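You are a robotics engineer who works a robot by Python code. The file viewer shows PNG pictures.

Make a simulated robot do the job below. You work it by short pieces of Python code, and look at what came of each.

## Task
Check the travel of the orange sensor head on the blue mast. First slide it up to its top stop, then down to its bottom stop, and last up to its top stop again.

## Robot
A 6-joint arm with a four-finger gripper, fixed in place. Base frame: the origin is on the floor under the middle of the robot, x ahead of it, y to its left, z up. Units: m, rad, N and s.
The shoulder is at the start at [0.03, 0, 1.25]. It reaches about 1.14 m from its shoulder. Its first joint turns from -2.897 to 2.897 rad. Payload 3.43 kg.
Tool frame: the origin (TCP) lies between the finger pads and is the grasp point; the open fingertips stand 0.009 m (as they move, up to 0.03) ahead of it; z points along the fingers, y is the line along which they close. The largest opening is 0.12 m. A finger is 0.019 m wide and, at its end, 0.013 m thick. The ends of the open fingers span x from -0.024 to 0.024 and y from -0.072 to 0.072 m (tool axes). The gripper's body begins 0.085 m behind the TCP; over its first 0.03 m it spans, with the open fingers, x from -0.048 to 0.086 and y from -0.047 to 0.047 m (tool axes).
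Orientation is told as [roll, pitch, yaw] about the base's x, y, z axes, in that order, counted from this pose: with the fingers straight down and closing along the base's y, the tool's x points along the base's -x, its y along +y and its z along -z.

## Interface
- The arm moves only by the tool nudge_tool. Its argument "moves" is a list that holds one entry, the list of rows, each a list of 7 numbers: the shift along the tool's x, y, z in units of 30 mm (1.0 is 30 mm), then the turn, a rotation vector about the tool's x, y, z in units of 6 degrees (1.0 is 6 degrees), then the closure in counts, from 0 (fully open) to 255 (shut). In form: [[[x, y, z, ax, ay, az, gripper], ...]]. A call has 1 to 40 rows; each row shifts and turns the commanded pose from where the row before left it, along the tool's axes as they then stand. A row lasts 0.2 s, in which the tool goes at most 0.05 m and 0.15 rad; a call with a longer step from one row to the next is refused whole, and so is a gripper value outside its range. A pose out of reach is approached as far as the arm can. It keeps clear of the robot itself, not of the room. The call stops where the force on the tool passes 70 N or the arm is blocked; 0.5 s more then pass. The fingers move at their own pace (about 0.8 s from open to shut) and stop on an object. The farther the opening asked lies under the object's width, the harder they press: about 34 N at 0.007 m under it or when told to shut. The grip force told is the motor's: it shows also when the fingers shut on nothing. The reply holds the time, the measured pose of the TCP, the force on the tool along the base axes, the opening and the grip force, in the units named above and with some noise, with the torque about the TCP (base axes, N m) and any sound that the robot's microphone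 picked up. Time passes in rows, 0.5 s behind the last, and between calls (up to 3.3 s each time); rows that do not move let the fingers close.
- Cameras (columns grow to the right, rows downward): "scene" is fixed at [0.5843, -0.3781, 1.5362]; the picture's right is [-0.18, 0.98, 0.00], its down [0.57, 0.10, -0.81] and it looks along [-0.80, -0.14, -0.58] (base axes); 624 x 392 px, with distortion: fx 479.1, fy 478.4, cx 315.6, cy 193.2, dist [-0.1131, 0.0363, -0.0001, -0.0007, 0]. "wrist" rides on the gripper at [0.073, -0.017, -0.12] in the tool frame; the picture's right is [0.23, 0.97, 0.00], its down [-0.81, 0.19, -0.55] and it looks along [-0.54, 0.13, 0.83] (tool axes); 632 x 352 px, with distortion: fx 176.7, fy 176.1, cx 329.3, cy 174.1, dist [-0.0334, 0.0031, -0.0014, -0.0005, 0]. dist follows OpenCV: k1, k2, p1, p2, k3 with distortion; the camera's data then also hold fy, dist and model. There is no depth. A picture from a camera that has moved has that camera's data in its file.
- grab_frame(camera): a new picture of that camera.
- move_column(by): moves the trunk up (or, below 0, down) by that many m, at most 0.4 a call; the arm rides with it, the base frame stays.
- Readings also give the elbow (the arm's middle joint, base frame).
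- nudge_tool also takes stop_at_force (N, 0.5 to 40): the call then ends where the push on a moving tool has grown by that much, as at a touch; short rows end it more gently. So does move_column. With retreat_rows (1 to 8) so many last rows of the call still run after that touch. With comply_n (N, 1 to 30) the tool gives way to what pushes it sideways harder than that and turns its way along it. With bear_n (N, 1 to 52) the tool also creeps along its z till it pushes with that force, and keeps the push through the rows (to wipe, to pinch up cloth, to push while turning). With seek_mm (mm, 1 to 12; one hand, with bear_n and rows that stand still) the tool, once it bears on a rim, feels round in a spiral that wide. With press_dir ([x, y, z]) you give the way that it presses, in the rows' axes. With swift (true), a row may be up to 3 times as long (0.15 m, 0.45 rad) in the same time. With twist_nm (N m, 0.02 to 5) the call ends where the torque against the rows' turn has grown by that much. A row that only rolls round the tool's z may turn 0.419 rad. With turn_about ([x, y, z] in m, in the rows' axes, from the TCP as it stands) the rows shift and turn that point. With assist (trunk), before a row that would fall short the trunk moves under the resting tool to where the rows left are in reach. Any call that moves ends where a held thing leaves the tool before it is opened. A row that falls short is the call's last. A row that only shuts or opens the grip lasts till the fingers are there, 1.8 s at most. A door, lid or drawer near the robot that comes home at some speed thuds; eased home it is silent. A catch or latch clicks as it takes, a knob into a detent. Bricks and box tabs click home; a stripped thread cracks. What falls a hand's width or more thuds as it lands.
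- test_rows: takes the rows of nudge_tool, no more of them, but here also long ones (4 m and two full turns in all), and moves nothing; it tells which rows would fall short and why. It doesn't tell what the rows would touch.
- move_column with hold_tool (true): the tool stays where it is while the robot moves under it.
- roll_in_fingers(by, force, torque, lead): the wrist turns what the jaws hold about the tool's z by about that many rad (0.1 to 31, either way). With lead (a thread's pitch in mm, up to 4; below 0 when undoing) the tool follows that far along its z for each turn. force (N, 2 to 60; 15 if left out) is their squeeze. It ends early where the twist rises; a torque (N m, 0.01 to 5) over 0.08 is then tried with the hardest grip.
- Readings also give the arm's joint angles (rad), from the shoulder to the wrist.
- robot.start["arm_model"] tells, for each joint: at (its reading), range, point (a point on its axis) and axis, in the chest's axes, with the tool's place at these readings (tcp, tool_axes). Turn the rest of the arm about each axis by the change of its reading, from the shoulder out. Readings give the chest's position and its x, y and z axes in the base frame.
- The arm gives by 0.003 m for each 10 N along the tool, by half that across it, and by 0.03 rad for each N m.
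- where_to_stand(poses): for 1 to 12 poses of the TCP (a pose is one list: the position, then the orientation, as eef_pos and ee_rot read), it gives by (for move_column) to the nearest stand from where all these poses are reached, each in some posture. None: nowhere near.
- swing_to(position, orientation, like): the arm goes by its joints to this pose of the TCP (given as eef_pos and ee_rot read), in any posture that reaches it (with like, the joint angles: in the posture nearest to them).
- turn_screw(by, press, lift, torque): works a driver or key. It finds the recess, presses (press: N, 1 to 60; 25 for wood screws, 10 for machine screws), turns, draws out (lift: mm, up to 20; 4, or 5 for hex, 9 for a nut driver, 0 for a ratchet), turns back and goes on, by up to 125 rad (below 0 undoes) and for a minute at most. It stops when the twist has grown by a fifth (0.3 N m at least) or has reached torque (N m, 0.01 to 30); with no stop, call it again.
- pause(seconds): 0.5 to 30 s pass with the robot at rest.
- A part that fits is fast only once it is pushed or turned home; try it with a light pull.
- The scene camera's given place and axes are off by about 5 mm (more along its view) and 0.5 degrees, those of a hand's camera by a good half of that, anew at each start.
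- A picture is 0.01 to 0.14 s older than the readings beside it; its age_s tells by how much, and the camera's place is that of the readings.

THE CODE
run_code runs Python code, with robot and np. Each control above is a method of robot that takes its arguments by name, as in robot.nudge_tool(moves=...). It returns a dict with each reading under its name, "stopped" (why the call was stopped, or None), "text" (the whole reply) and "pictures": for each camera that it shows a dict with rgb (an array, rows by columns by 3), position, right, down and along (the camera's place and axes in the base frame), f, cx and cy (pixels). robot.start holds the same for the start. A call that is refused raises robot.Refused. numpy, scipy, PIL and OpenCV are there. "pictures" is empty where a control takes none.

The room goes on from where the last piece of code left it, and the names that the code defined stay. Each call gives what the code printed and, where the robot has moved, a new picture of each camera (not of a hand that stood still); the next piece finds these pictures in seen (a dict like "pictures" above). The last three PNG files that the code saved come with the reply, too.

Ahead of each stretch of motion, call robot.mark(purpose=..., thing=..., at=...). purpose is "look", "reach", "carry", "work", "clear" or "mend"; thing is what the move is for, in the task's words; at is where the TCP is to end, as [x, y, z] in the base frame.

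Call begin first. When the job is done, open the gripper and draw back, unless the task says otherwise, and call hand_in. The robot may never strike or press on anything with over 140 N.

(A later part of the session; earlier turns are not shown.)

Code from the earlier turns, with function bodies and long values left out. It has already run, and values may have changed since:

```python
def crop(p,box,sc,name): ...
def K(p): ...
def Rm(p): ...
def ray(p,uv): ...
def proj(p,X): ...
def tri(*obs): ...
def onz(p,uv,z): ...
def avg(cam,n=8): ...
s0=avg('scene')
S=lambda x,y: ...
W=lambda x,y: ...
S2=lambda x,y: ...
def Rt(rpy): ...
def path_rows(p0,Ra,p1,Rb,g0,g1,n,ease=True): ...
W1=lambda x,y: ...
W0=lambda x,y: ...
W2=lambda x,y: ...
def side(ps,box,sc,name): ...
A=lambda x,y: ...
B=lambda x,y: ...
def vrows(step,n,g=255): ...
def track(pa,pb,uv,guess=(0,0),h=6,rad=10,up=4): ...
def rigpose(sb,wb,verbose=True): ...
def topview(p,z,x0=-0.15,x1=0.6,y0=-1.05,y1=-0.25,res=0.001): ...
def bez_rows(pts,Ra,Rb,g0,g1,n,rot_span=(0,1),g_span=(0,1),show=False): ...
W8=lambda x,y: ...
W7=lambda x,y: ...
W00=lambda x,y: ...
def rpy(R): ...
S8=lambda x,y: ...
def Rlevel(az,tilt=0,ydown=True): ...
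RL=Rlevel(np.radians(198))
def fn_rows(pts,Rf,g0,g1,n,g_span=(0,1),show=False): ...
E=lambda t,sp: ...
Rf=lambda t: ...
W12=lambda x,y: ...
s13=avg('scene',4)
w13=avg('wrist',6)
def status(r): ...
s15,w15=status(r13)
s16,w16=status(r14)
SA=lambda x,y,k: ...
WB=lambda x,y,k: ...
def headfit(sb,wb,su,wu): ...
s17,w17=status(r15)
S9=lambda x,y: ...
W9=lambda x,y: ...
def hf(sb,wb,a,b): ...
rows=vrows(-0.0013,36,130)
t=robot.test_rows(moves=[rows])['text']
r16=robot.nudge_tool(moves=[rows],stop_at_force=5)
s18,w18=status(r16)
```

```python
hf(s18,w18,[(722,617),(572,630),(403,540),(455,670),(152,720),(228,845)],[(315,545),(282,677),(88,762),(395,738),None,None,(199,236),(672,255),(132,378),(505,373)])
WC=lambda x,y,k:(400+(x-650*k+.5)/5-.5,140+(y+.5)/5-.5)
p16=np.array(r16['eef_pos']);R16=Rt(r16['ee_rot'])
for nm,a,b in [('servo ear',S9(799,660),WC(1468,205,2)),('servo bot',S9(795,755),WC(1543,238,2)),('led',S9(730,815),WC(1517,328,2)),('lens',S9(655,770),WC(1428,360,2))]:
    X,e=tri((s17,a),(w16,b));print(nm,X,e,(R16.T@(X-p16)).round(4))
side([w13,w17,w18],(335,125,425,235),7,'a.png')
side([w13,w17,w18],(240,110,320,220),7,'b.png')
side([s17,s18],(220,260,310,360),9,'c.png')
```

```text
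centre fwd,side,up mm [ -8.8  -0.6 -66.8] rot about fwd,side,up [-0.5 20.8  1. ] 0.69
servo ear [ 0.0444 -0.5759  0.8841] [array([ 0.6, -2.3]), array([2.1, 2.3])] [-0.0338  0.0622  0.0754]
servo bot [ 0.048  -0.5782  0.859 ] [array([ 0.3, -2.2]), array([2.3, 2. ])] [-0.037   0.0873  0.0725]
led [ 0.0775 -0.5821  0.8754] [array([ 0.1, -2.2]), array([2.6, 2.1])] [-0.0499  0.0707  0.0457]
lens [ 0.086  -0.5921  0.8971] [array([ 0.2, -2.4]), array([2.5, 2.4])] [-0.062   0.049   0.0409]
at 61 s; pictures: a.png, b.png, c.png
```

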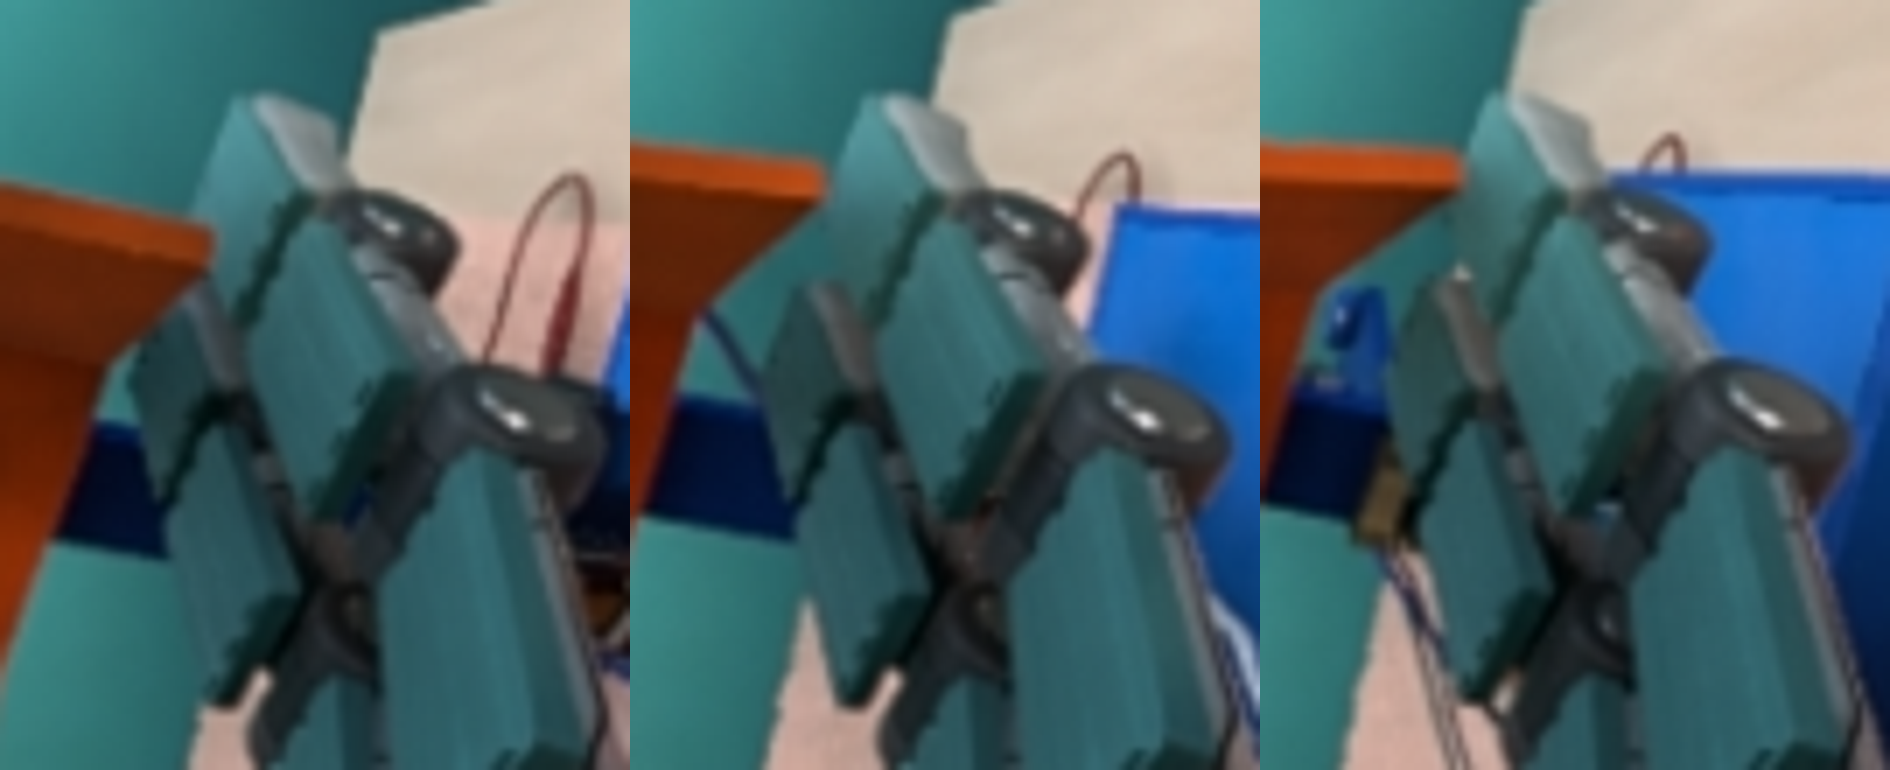

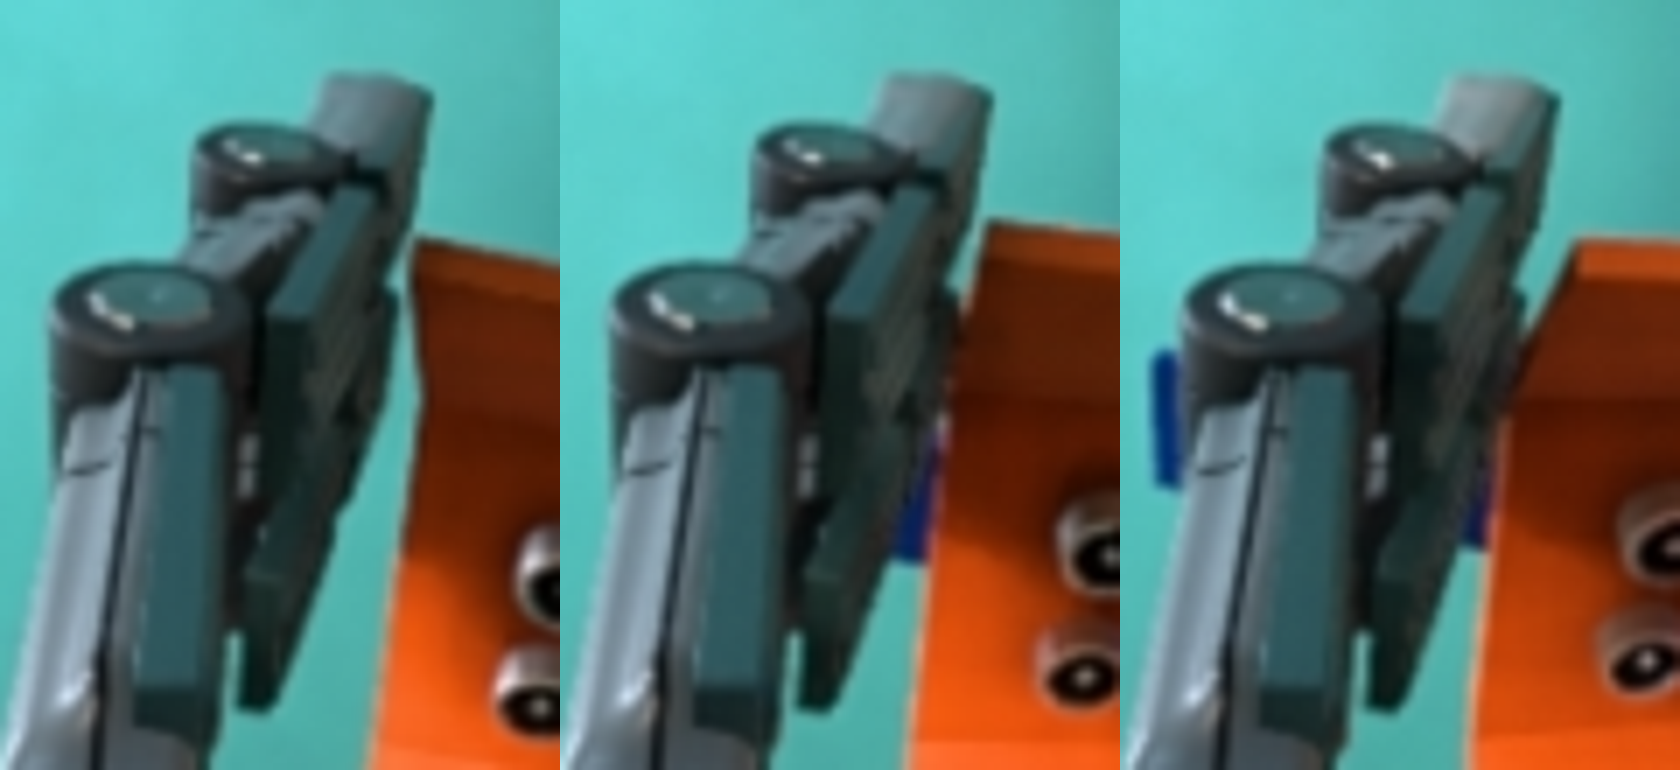

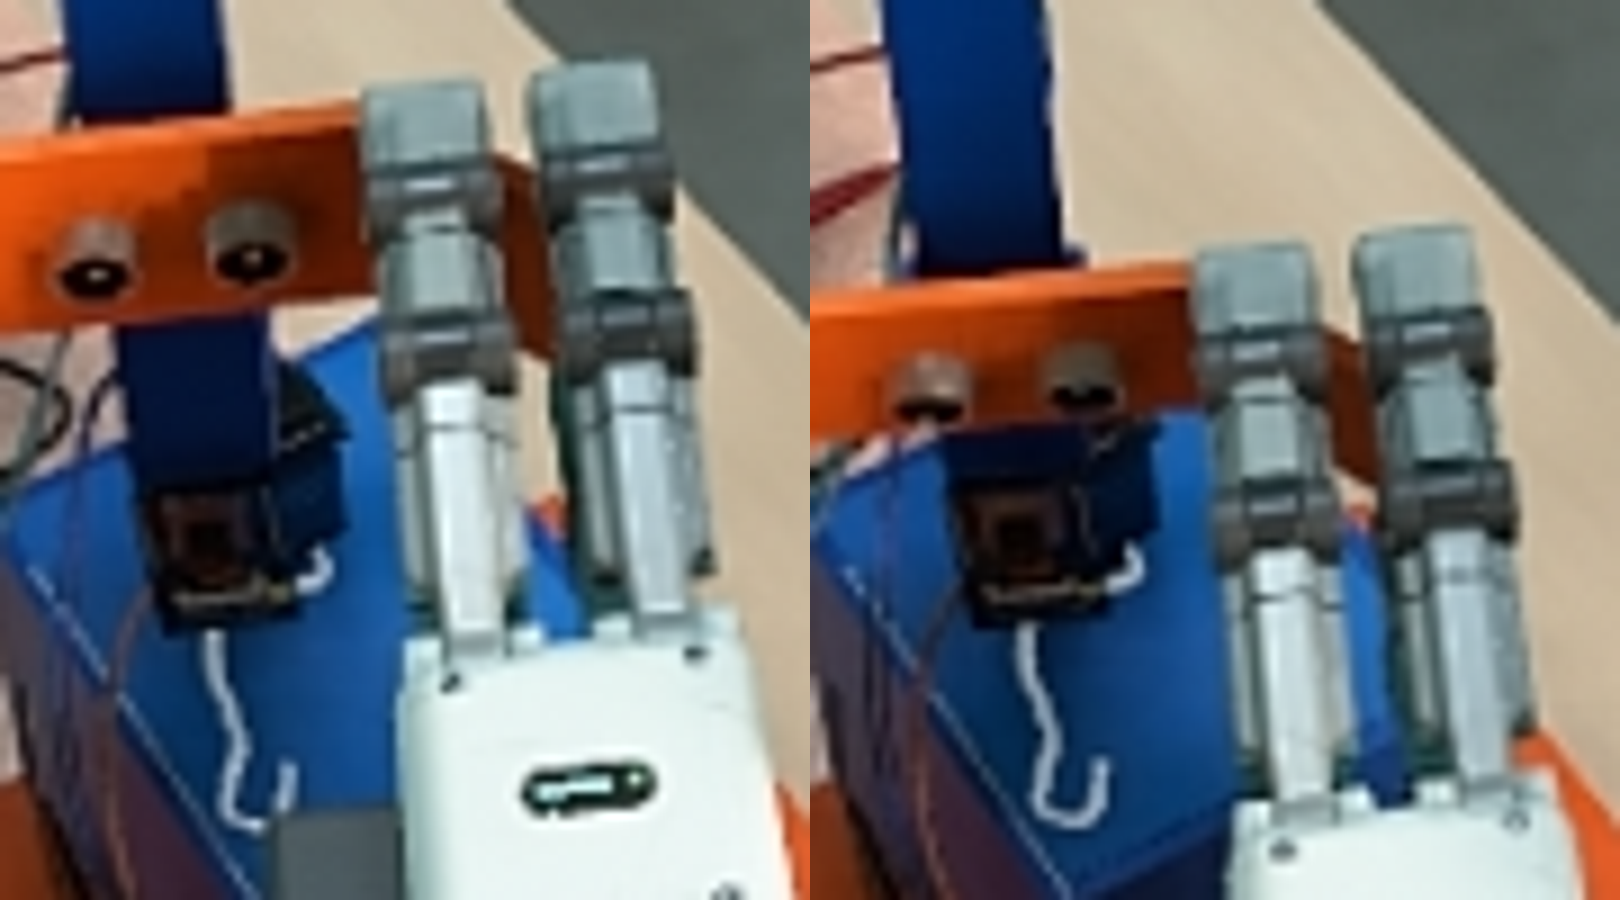

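```python
robot.mark(purpose='work',thing='orange sensor head',at=[0.106,-0.520,0.943])
r17=robot.nudge_tool(moves=[vrows(-0.0006,5,130)],stop_at_force=6);print(r17['text'])
s19,w19=status(r17)
side([s18,s19],(170,235,275,340),8,'a.png')
side([w18,w19],(280,120,380,250),7,'b.png')
for uv in (S9(572,630),S9(722,617),S9(590,150),S9(690,830)): print(track(s18,s19,np.array(uv),up=8,h=5,rad=6)[0]-uv)
```

```text
clock: 62.7
eef_pos: [0.1057, -0.5201, 0.9454]
ee_rot: [-1.581, -0.001, -1.26]
wrist_force: [0.8, 0.9, 2.3]
wrist_torque: [-0.06, 0.11, -0.01]
gripper_width: 0.0579
grip_force: 1.7
joint angles: [0.97, 0.89, 0.0, 2.836, -1.578, 1.861, 0.0]
elbow: [0.2117, -0.2651, 1.3125]
joints allow a turn about the tool's z of: [2.967, -2.967]
trunk travel left (down, up): [-0.036, 0.504]
chest position: [0.0014, -0.0023, 1.0499]
chest axes: [[1.0, 0.0, -0.0018], [0.0, 1.0, 0.0016], [0.0018, -0.0016, 1.0]]
stops so far: 1, the hardest at 102 N
stopped in row 5: the force on the tool changed by as much as was asked; the commanded pose now lies on the row's line, as far along as the tool got
tool dz -73.8 head (np.float64(-76.0), array([ 9.7, -1.6]), 0.46) box (np.float64(4.6), array([-0.7,  0.1]), 0.84) hook (np.float64(9.0), array([ 0.5, -0.1]), 0.77)
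[0.125 0.   ]
[ 0.    -0.125]
[-1.875  0.   ]
[0. 0.]
at 63 s; pictures: scene, wrist, a.png, b.png
```

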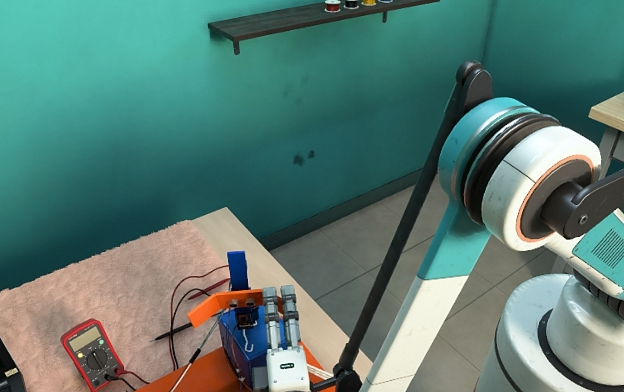

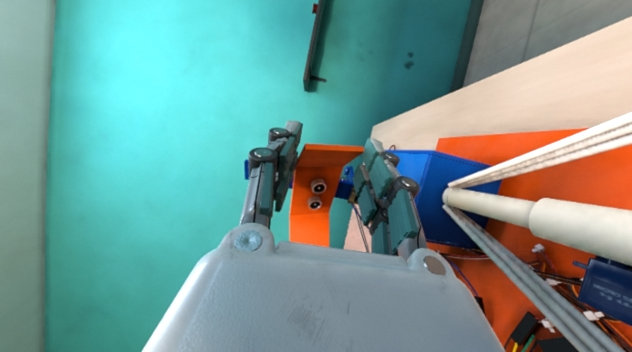

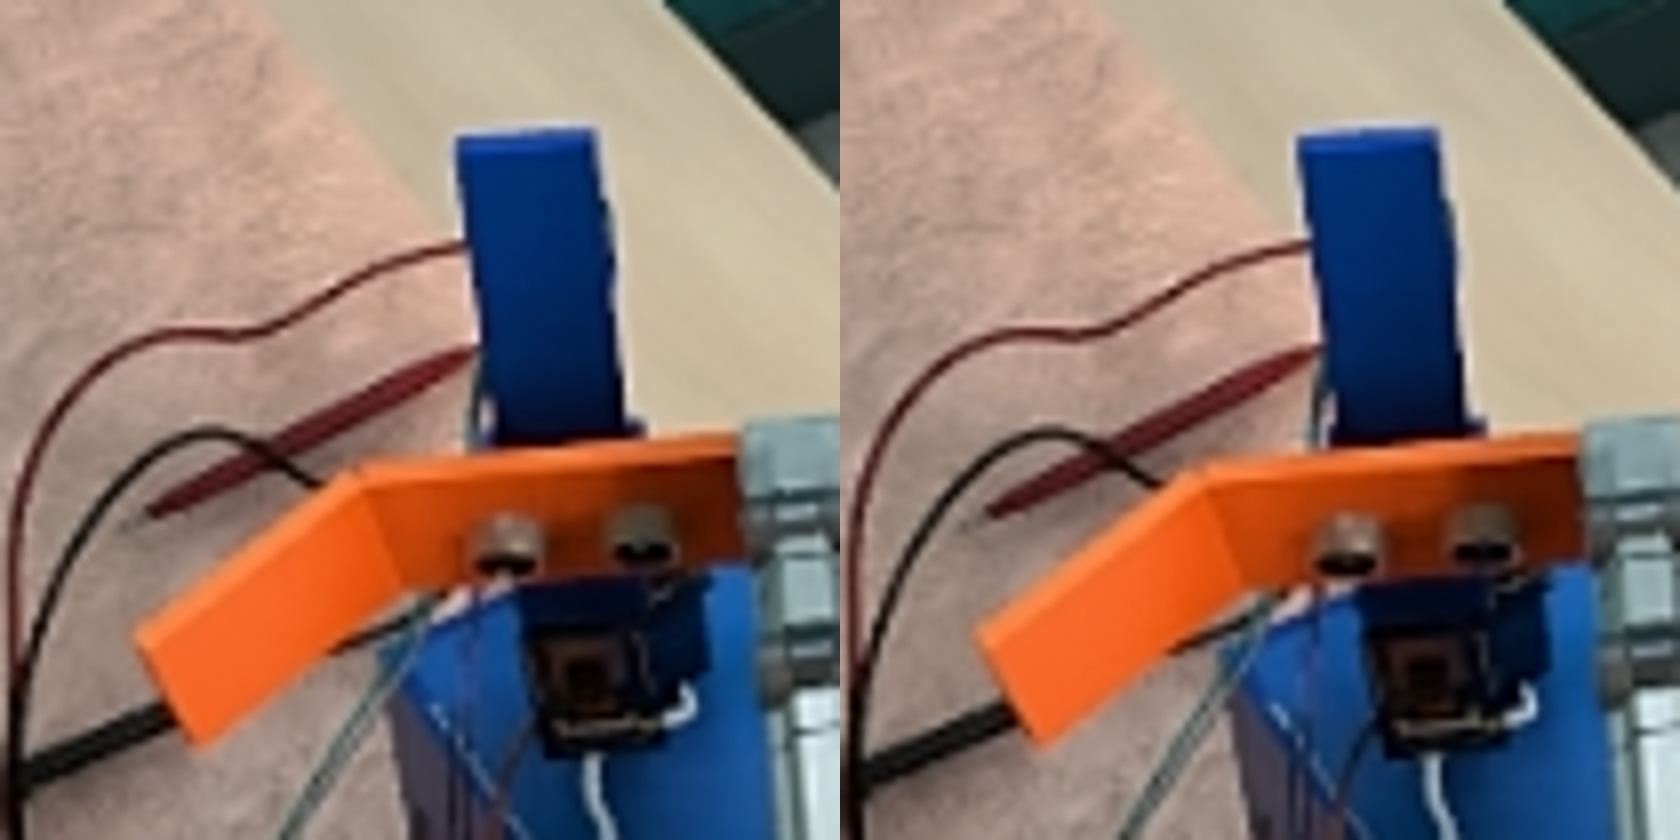

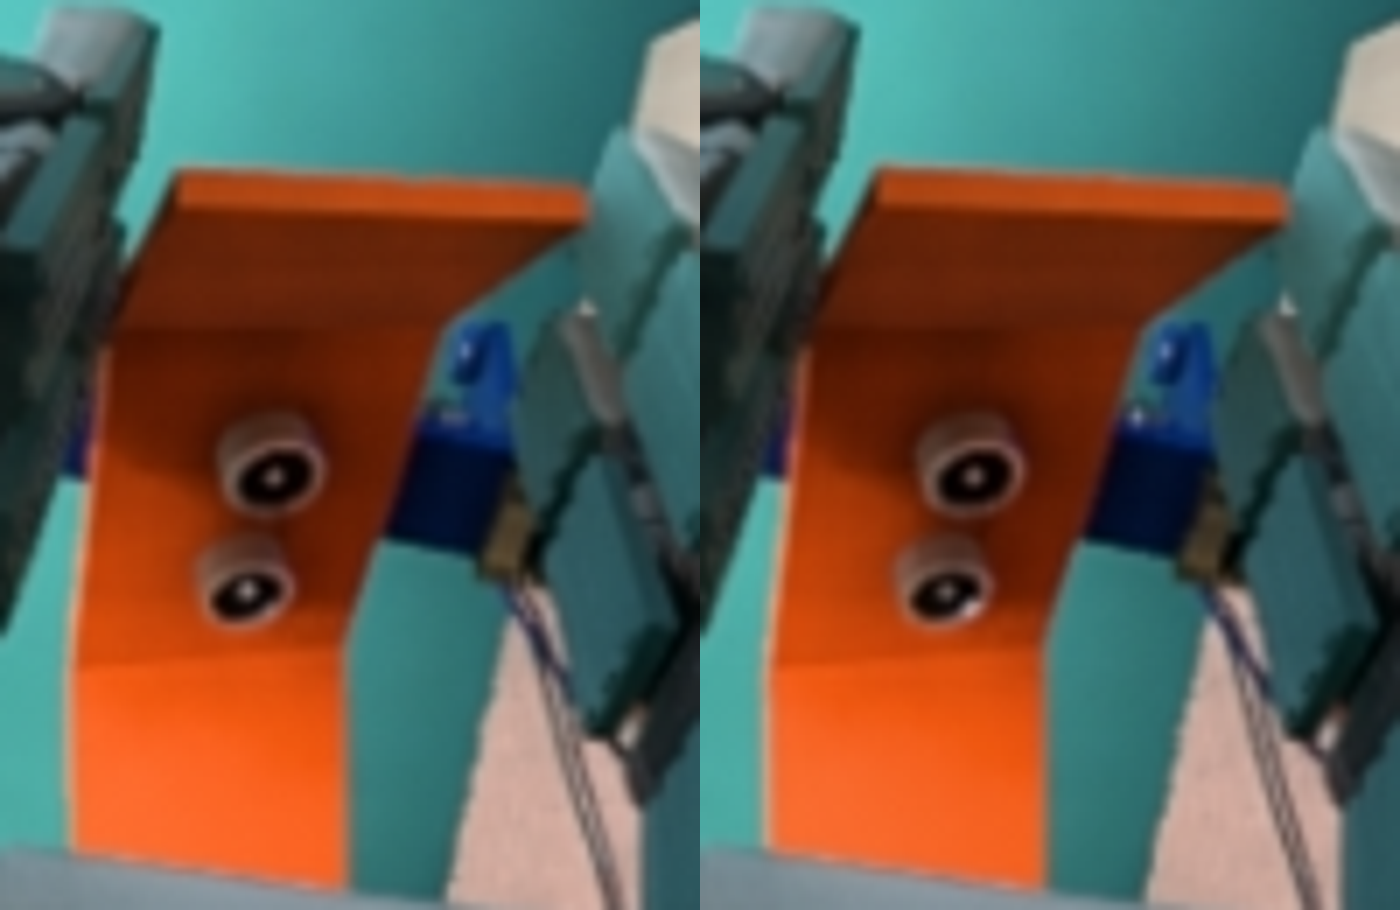

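```python
robot.mark(purpose='work',thing='orange sensor head',at=[0.106,-0.520,1.005])
r18=robot.nudge_tool(moves=[vrows(0.002,30,130)],stop_at_force=8);print(r18['text'])
s20,w20=status(r18)
crop(s20,(170,235,275,340),9,'a.png')
crop(w20,(280,120,380,250),8,'b.png')
```

```text
clock: 69.0
eef_pos: [0.1055, -0.5201, 1.0053]
ee_rot: [-1.575, 0.002, -1.259]
wrist_force: [0.1, 1.0, -1.1]
wrist_torque: [0.04, -0.05, 0.01]
gripper_width: 0.0579
grip_force: 0.7
joint angles: [0.969, 0.742, 0.0, 2.717, -1.573, 1.861, -0.002]
elbow: [0.1878, -0.2326, 1.353]
joints allow a turn about the tool's z of: [2.967, -2.967]
trunk travel left (down, up): [-0.036, 0.504]
chest position: [0.0014, -0.0025, 1.0499]
chest axes: [[1.0, 0.0, -0.0017], [0.0, 1.0, 0.0018], [0.0017, -0.0018, 1.0]]
stops so far: 1, the hardest at 102 N
tool dz -13.9 head (np.float64(-11.4), array([-0.1, -0. ]), 0.98) box (np.float64(4.2), array([-1.2,  0.2]), 0.84) hook (np.float64(9.2), array([-0.3,  0. ]), 0.82)
at 69 s; pictures: scene, wrist, a.png, b.png
```

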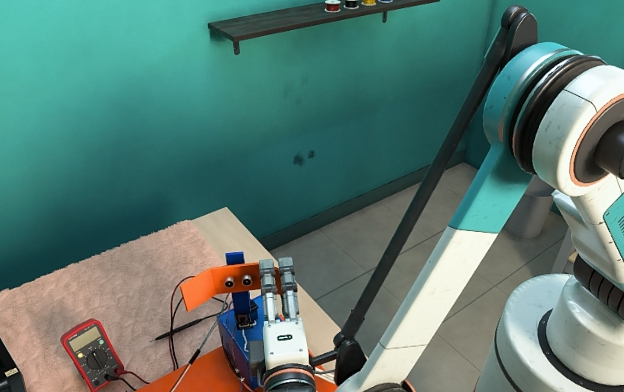

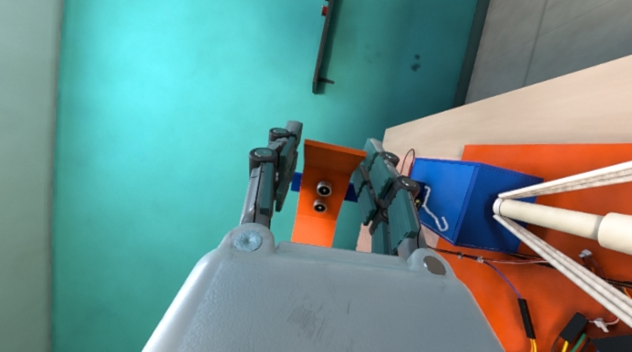

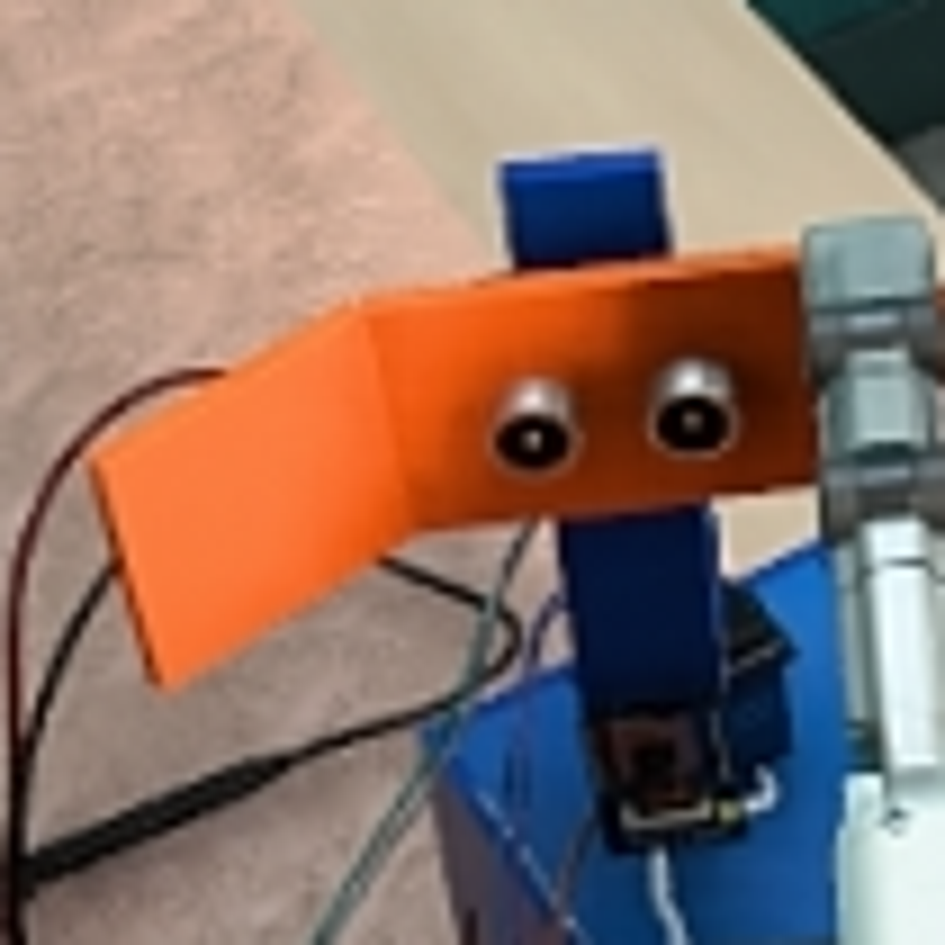

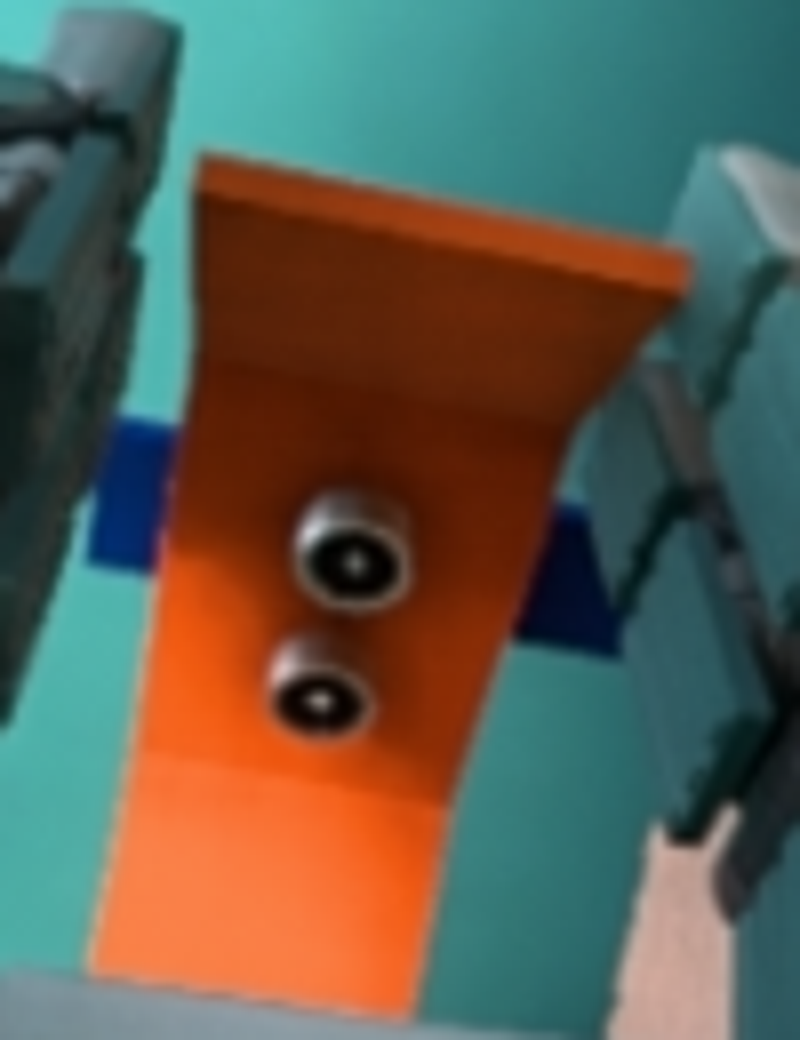

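```python
hf(s20,w20,[(692,420),(534,438),(366,308),(414,533),(92,462),(168,695)],[(355,564),(321,700),(134,752),(451,807),None,None,(193,190),(686,298),(194,356),(575,430)])
robot.mark(purpose='work',thing='orange sensor head',at=[0.106,-0.520,1.036])
r19=robot.nudge_tool(moves=[vrows(0.0018,13,140)+vrows(0.0012,3,140)+vrows(0.0007,10,140)],stop_at_force=3.5);print(r19['text'])
s21,w21=status(r19)
crop(s21,(170,235,275,340),9,'a.png')
crop(w21,(280,120,380,250),8,'b.png')
```

```text
centre fwd,side,up mm [ -7.   -1.2 -16.2] rot about fwd,side,up [-0.1  0.5  3.4] 0.82
clock: 74.4
eef_pos: [0.107, -0.5201, 1.0381]
ee_rot: [-1.571, 0.005, -1.259]
wrist_force: [0.8, 0.8, -2.3]
wrist_torque: [0.08, -0.08, 0.02]
gripper_width: 0.0544
grip_force: 2.0
joint angles: [0.967, 0.663, 0.0, 2.644, -1.571, 1.862, -0.003]
elbow: [0.1767, -0.2088, 1.3763]
joints allow a turn about the tool's z of: [2.967, -2.967]
trunk travel left (down, up): [-0.036, 0.504]
chest position: [0.0014, -0.0024, 1.0499]
chest axes: [[1.0, 0.0, -0.0017], [0.0, 1.0, 0.0018], [0.0017, -0.0018, 1.0]]
stops so far: 1, the hardest at 102 N
tool dz 18.9 head (np.float64(23.6), array([-0.2,  0. ]), 0.96) box (np.float64(5.0), array([-1.4,  0.3]), 0.8) hook (np.float64(9.4), array([-0.5,  0.1]), 0.92)
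at 74 s; pictures: scene, wrist, a.png, b.png
```

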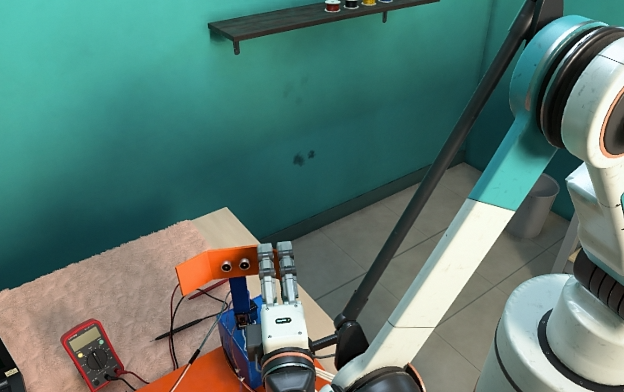

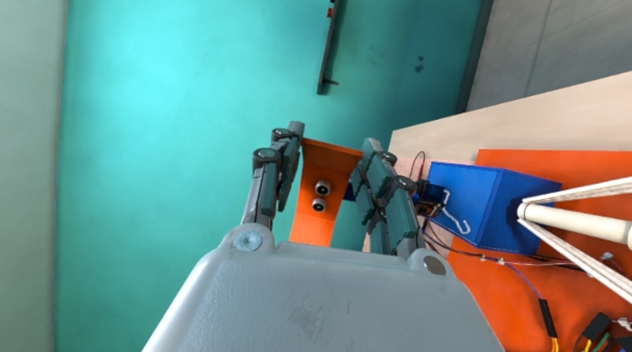

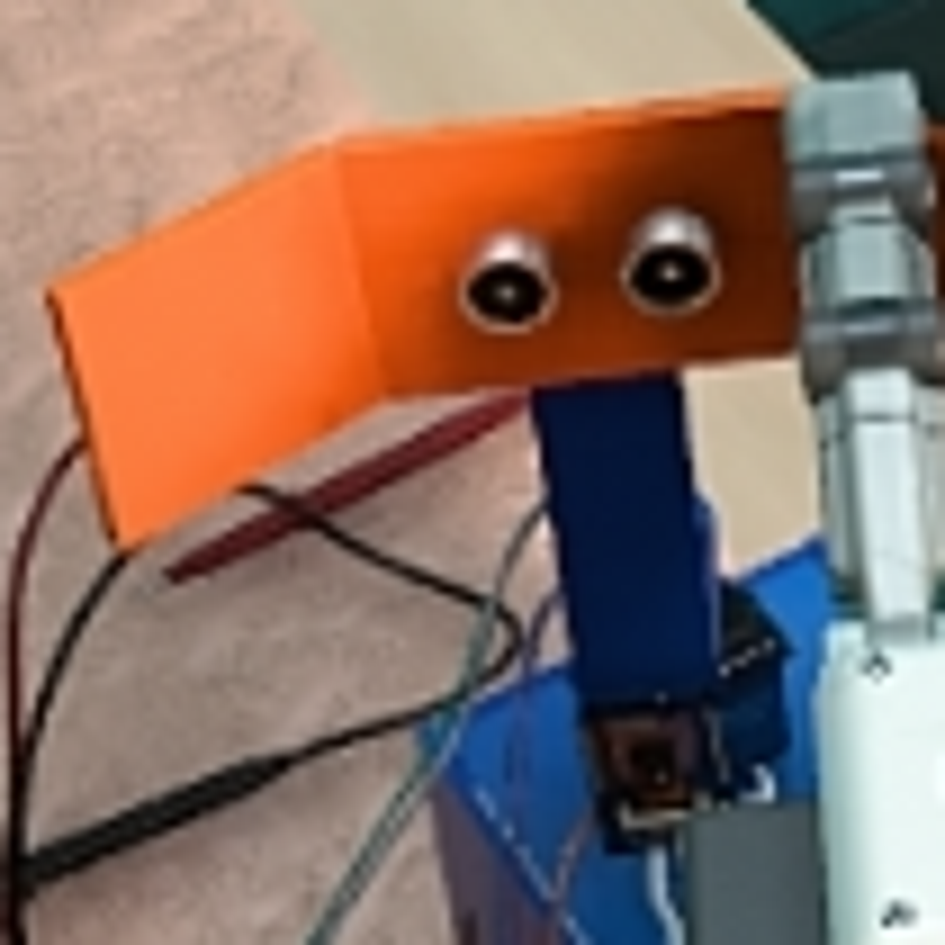

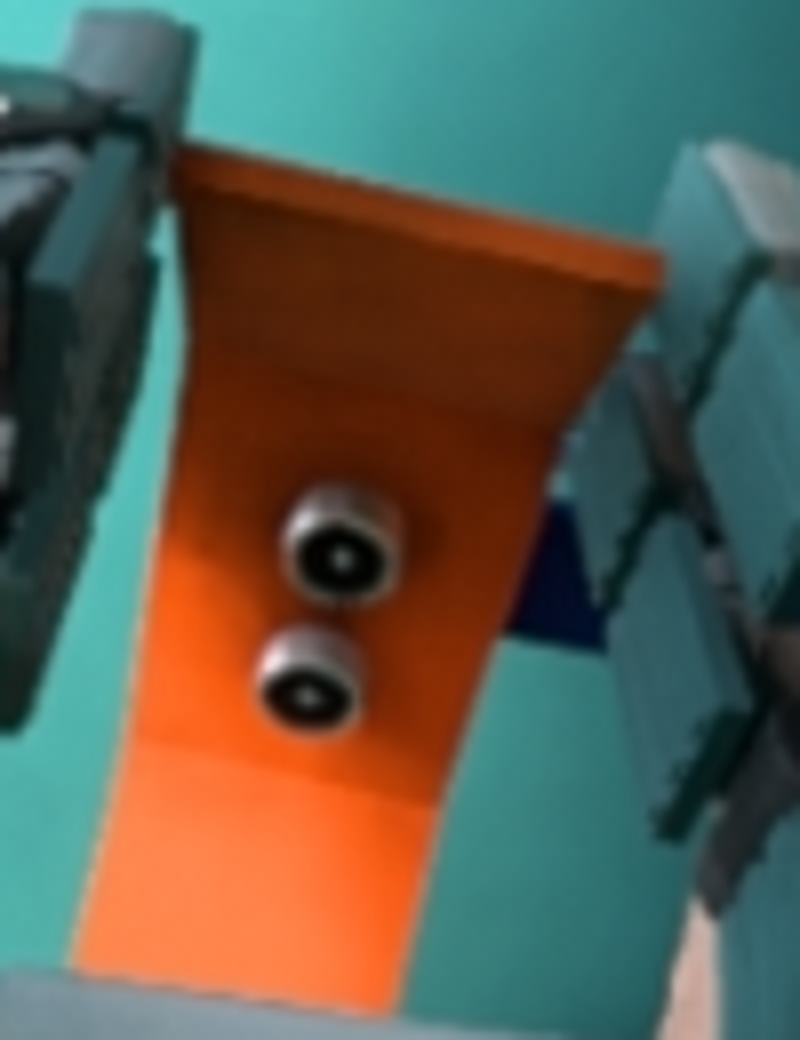

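```python
hf(s21,w21,[(670,272),(507,292),(335,152),(386,400),(52,298),(125,553)],[(343,558),(308,697),(128,738),(443,806),None,None,(172,176),(657,296),(189,352),(563,430)])
for uv in (S9(660,770),S9(450,740),S9(750,660),S9(630,830),(199,358)): print(track(s20,s21,np.array(uv),up=8,h=5,rad=6)[0]-uv)
side([s15,s16,s21],(170,235,275,340),6,'a.png')
side([w15,w16,w21],(400,140,530,280),5,'c.png')
```

```text
centre fwd,side,up mm [-8.3 -2.2 17.8] rot about fwd,side,up [ 0.3 -2.5  3.7] 0.88
[-0.25  0.  ]
[-0.125  0.   ]
[-0.25  -0.375]
[-0.25  -0.125]
[-0.125 -0.25 ]
at 74 s; pictures: a.png, c.png
```

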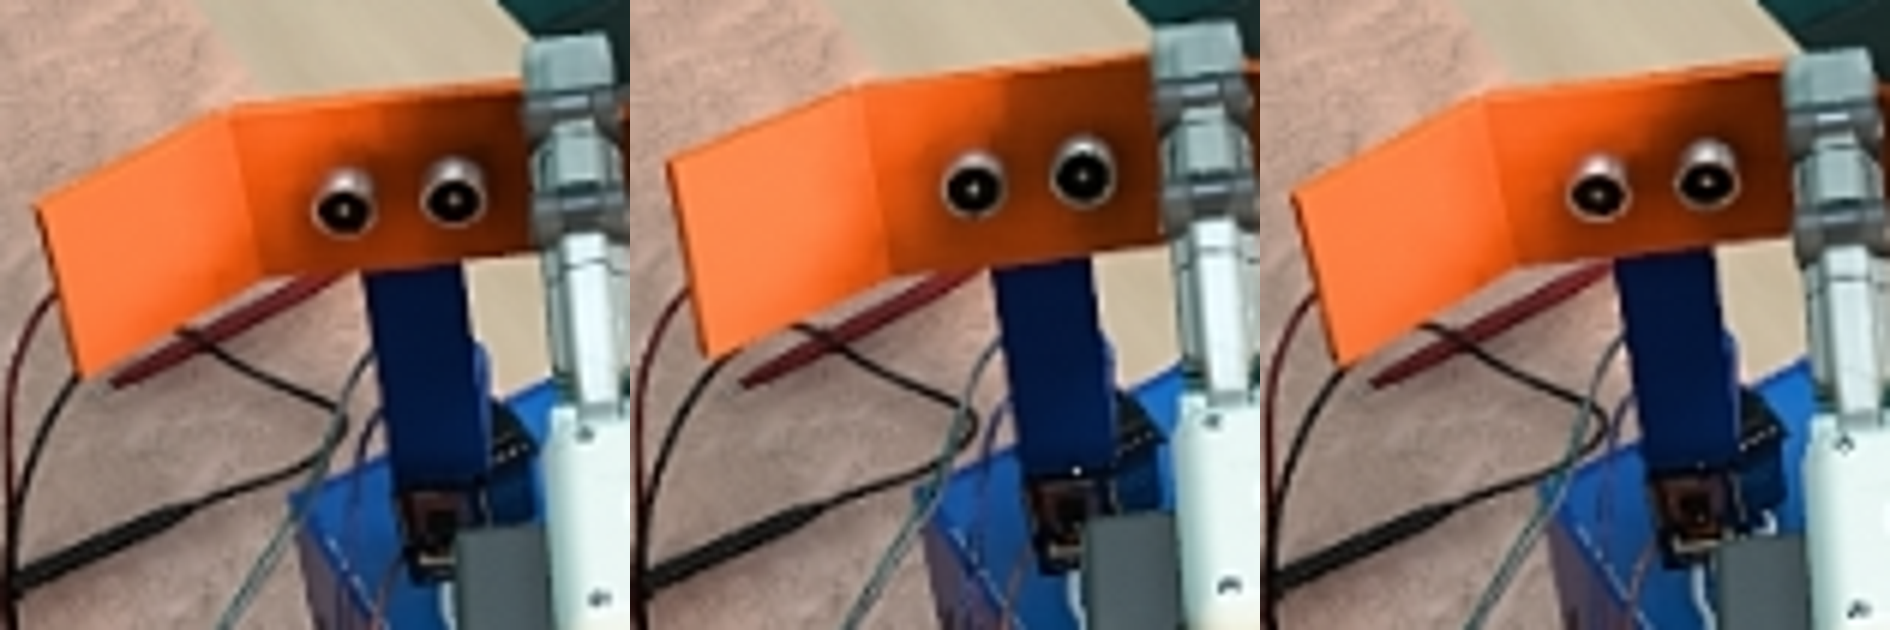

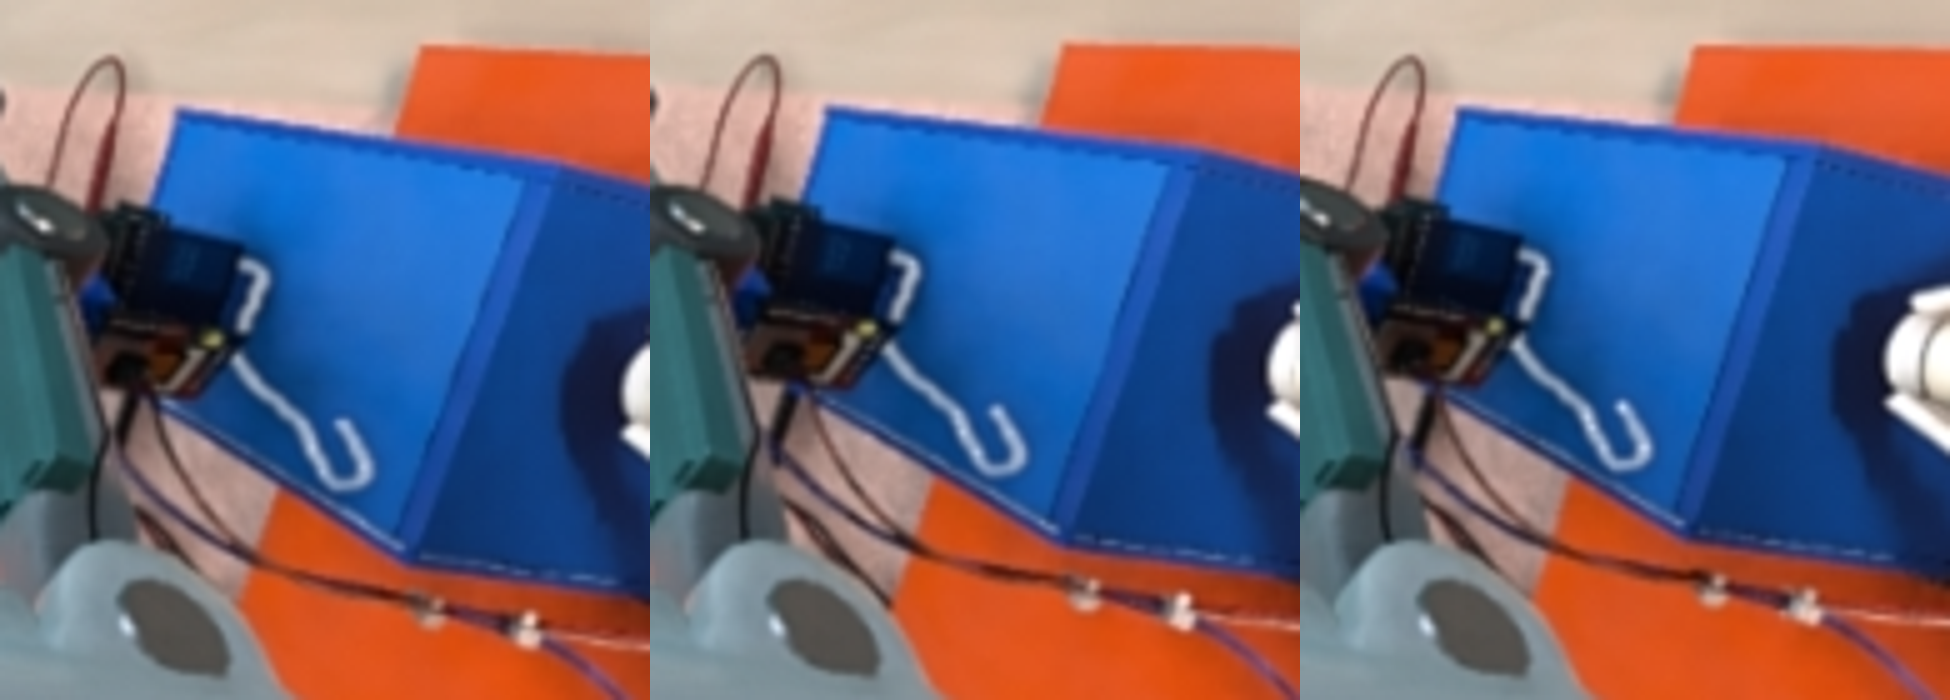

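```python
robot.mark(purpose='work',thing='orange sensor head',at=[0.107,-0.520,1.040])
r20=robot.nudge_tool(moves=[vrows(0.0005,6,140)],stop_at_force=4);print(r20['text'])
s22,w22=status(r20)
for uv in (S9(507,292),S9(670,272),S9(660,770),S9(450,740),S9(750,660),S9(630,830),(199,358)): print(track(s21,s22,np.array(uv),up=8,h=5,rad=6)[0]-uv)
for uv in (W9(343,558),WC(1497,325,2),WC(1630,445,2),WC(1460,112,2),WC(1410,65,2)): print(track(w21,w22,np.array(uv),up=8,h=5,rad=6)[0]-uv)
side([s21,s22],(170,235,275,340),8,'a.png')
crop(w22,(280,120,380,250),8,'b.png')
```

```text
clock: 75.9
eef_pos: [0.1065, -0.5211, 1.0408]
ee_rot: [-1.568, 0.005, -1.259]
wrist_force: [0.4, -0.9, -6.5]
wrist_torque: [0.19, -0.2, -0.03]
gripper_width: 0.0551
grip_force: 3.9
joint angles: [0.969, 0.654, 0.0, 2.635, -1.566, 1.861, -0.003]
elbow: [0.1741, -0.209, 1.3805]
joints allow a turn about the tool's z of: [2.967, -2.967]
trunk travel left (down, up): [-0.036, 0.504]
chest position: [0.0014, -0.0027, 1.0499]
chest axes: [[1.0, 0.0, -0.0017], [0.0, 1.0, 0.002], [0.0017, -0.002, 1.0]]
stops so far: 1, the hardest at 102 N
tool dz 21.6 head (np.float64(26.8), array([-0.5,  0.1]), 0.95) box (np.float64(9.4), array([-1.6,  0.3]), 0.82) hook (np.float64(12.2), array([-0.6,  0.1]), 0.89)
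[-0.375 -1.375]
[-0.5   -1.625]
[-0.375 -0.875]
[-0.75  0.25]
[-0.25  -0.875]
[-0.25  -0.875]
[ 0.   -0.75]
[ 0.625 -0.5  ]
[ 0.5   -0.375]
[ 0.5   -0.625]
[0.    0.125]
[ 0.5   -0.125]
at 76 s; pictures: scene, wrist, a.png, b.png
```

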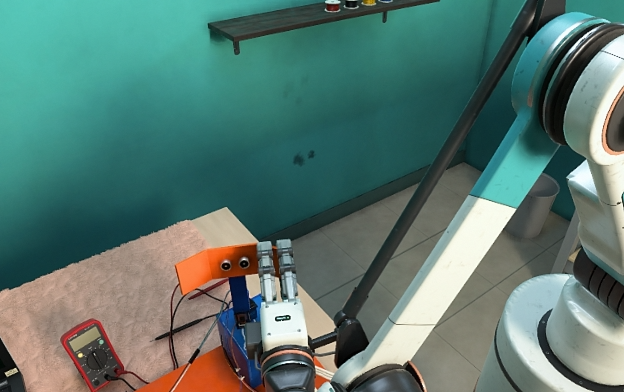

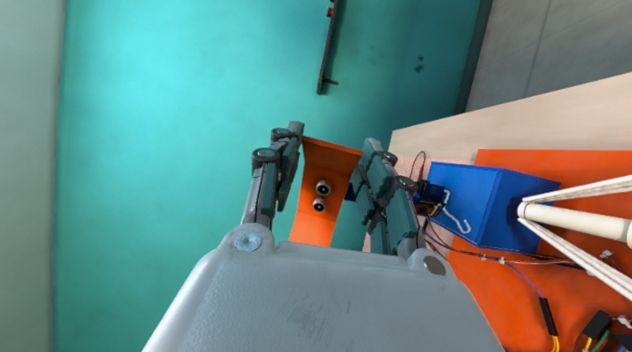

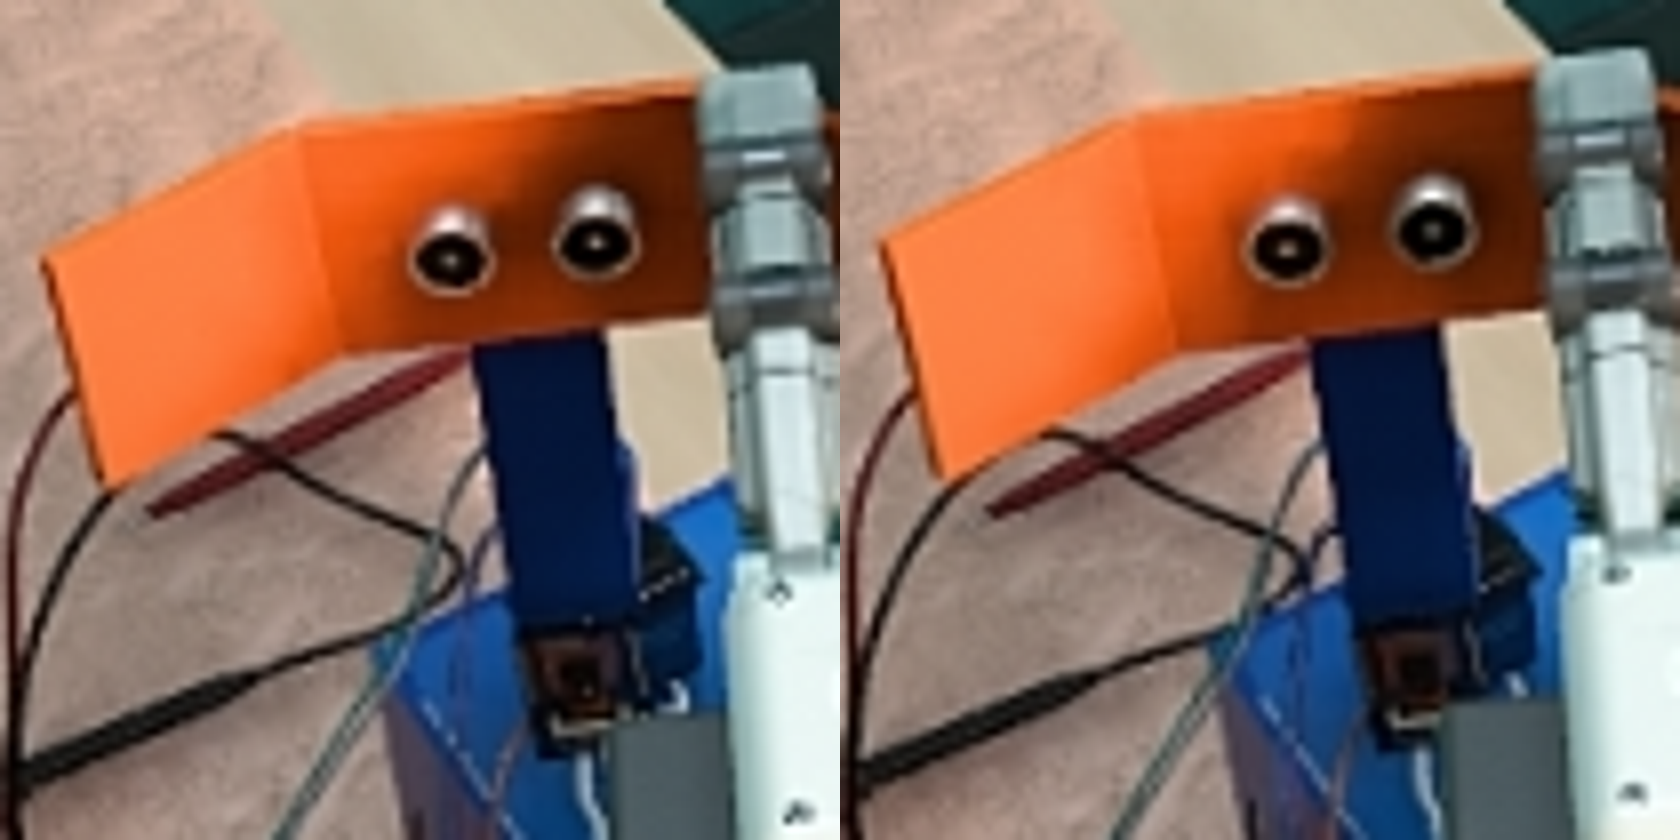

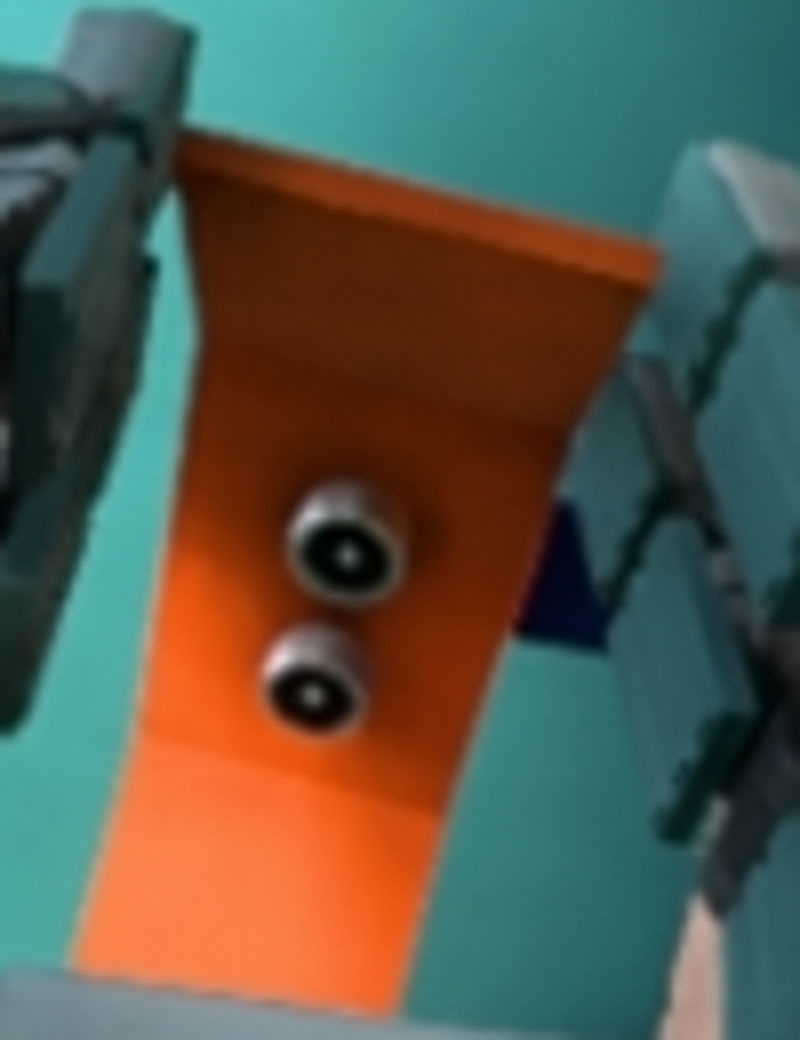

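```python
p20=np.array(r20['eef_pos']);P21=p20+np.array([0.115,0.075,0.0])
rows=[[0,0,0,0,0,0,g] for g in (133,126,110)]+fn_rows([p20,p20-RL[:,2]*0.05,P21],lambda t:Rlevel(np.radians(198+8*E(t,(0.3,1)))),110,0,12,g_span=(0,0.7))
t=robot.test_rows(moves=[rows])['text'];print(t)
if 'every row' in t:
    robot.mark(purpose='clear',thing='orange sensor head',at=P21.round(4).tolist())
    r21=robot.nudge_tool(moves=[rows]);print(r21['text'])
    s23=avg('scene',6);w23=avg('wrist',6)
    crop(s23,(170,235,275,340),9,'a.png')
    crop(w23,(280,100,380,230),8,'b.png')
    side([s0,s23],(0,200,400,392),2,'c.png')
```

```text
every row is in reach
clock: 79.6
eef_pos: [0.2187, -0.4451, 1.0416]
ee_rot: [-1.571, 0.003, -1.118]
wrist_force: [-0.9, 0.3, 0.7]
wrist_torque: [0.0, 0.01, 0.0]
gripper_width: 0.119
grip_force: 0.1
joint angles: [0.695, 0.641, 0.0, 2.653, -1.569, 1.993, 0.0]
elbow: [0.2206, -0.1598, 1.3854]
joints allow a turn about the tool's z of: [2.967, -2.967]
trunk travel left (down, up): [-0.036, 0.504]
chest position: [0.0019, -0.0019, 1.0499]
chest axes: [[1.0, 0.0, -0.0022], [0.0, 1.0, 0.0012], [0.0022, -0.0012, 1.0]]
stops so far: 1, the hardest at 102 N
at 80 s; pictures: scene, wrist, a.png, b.png, c.png
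```

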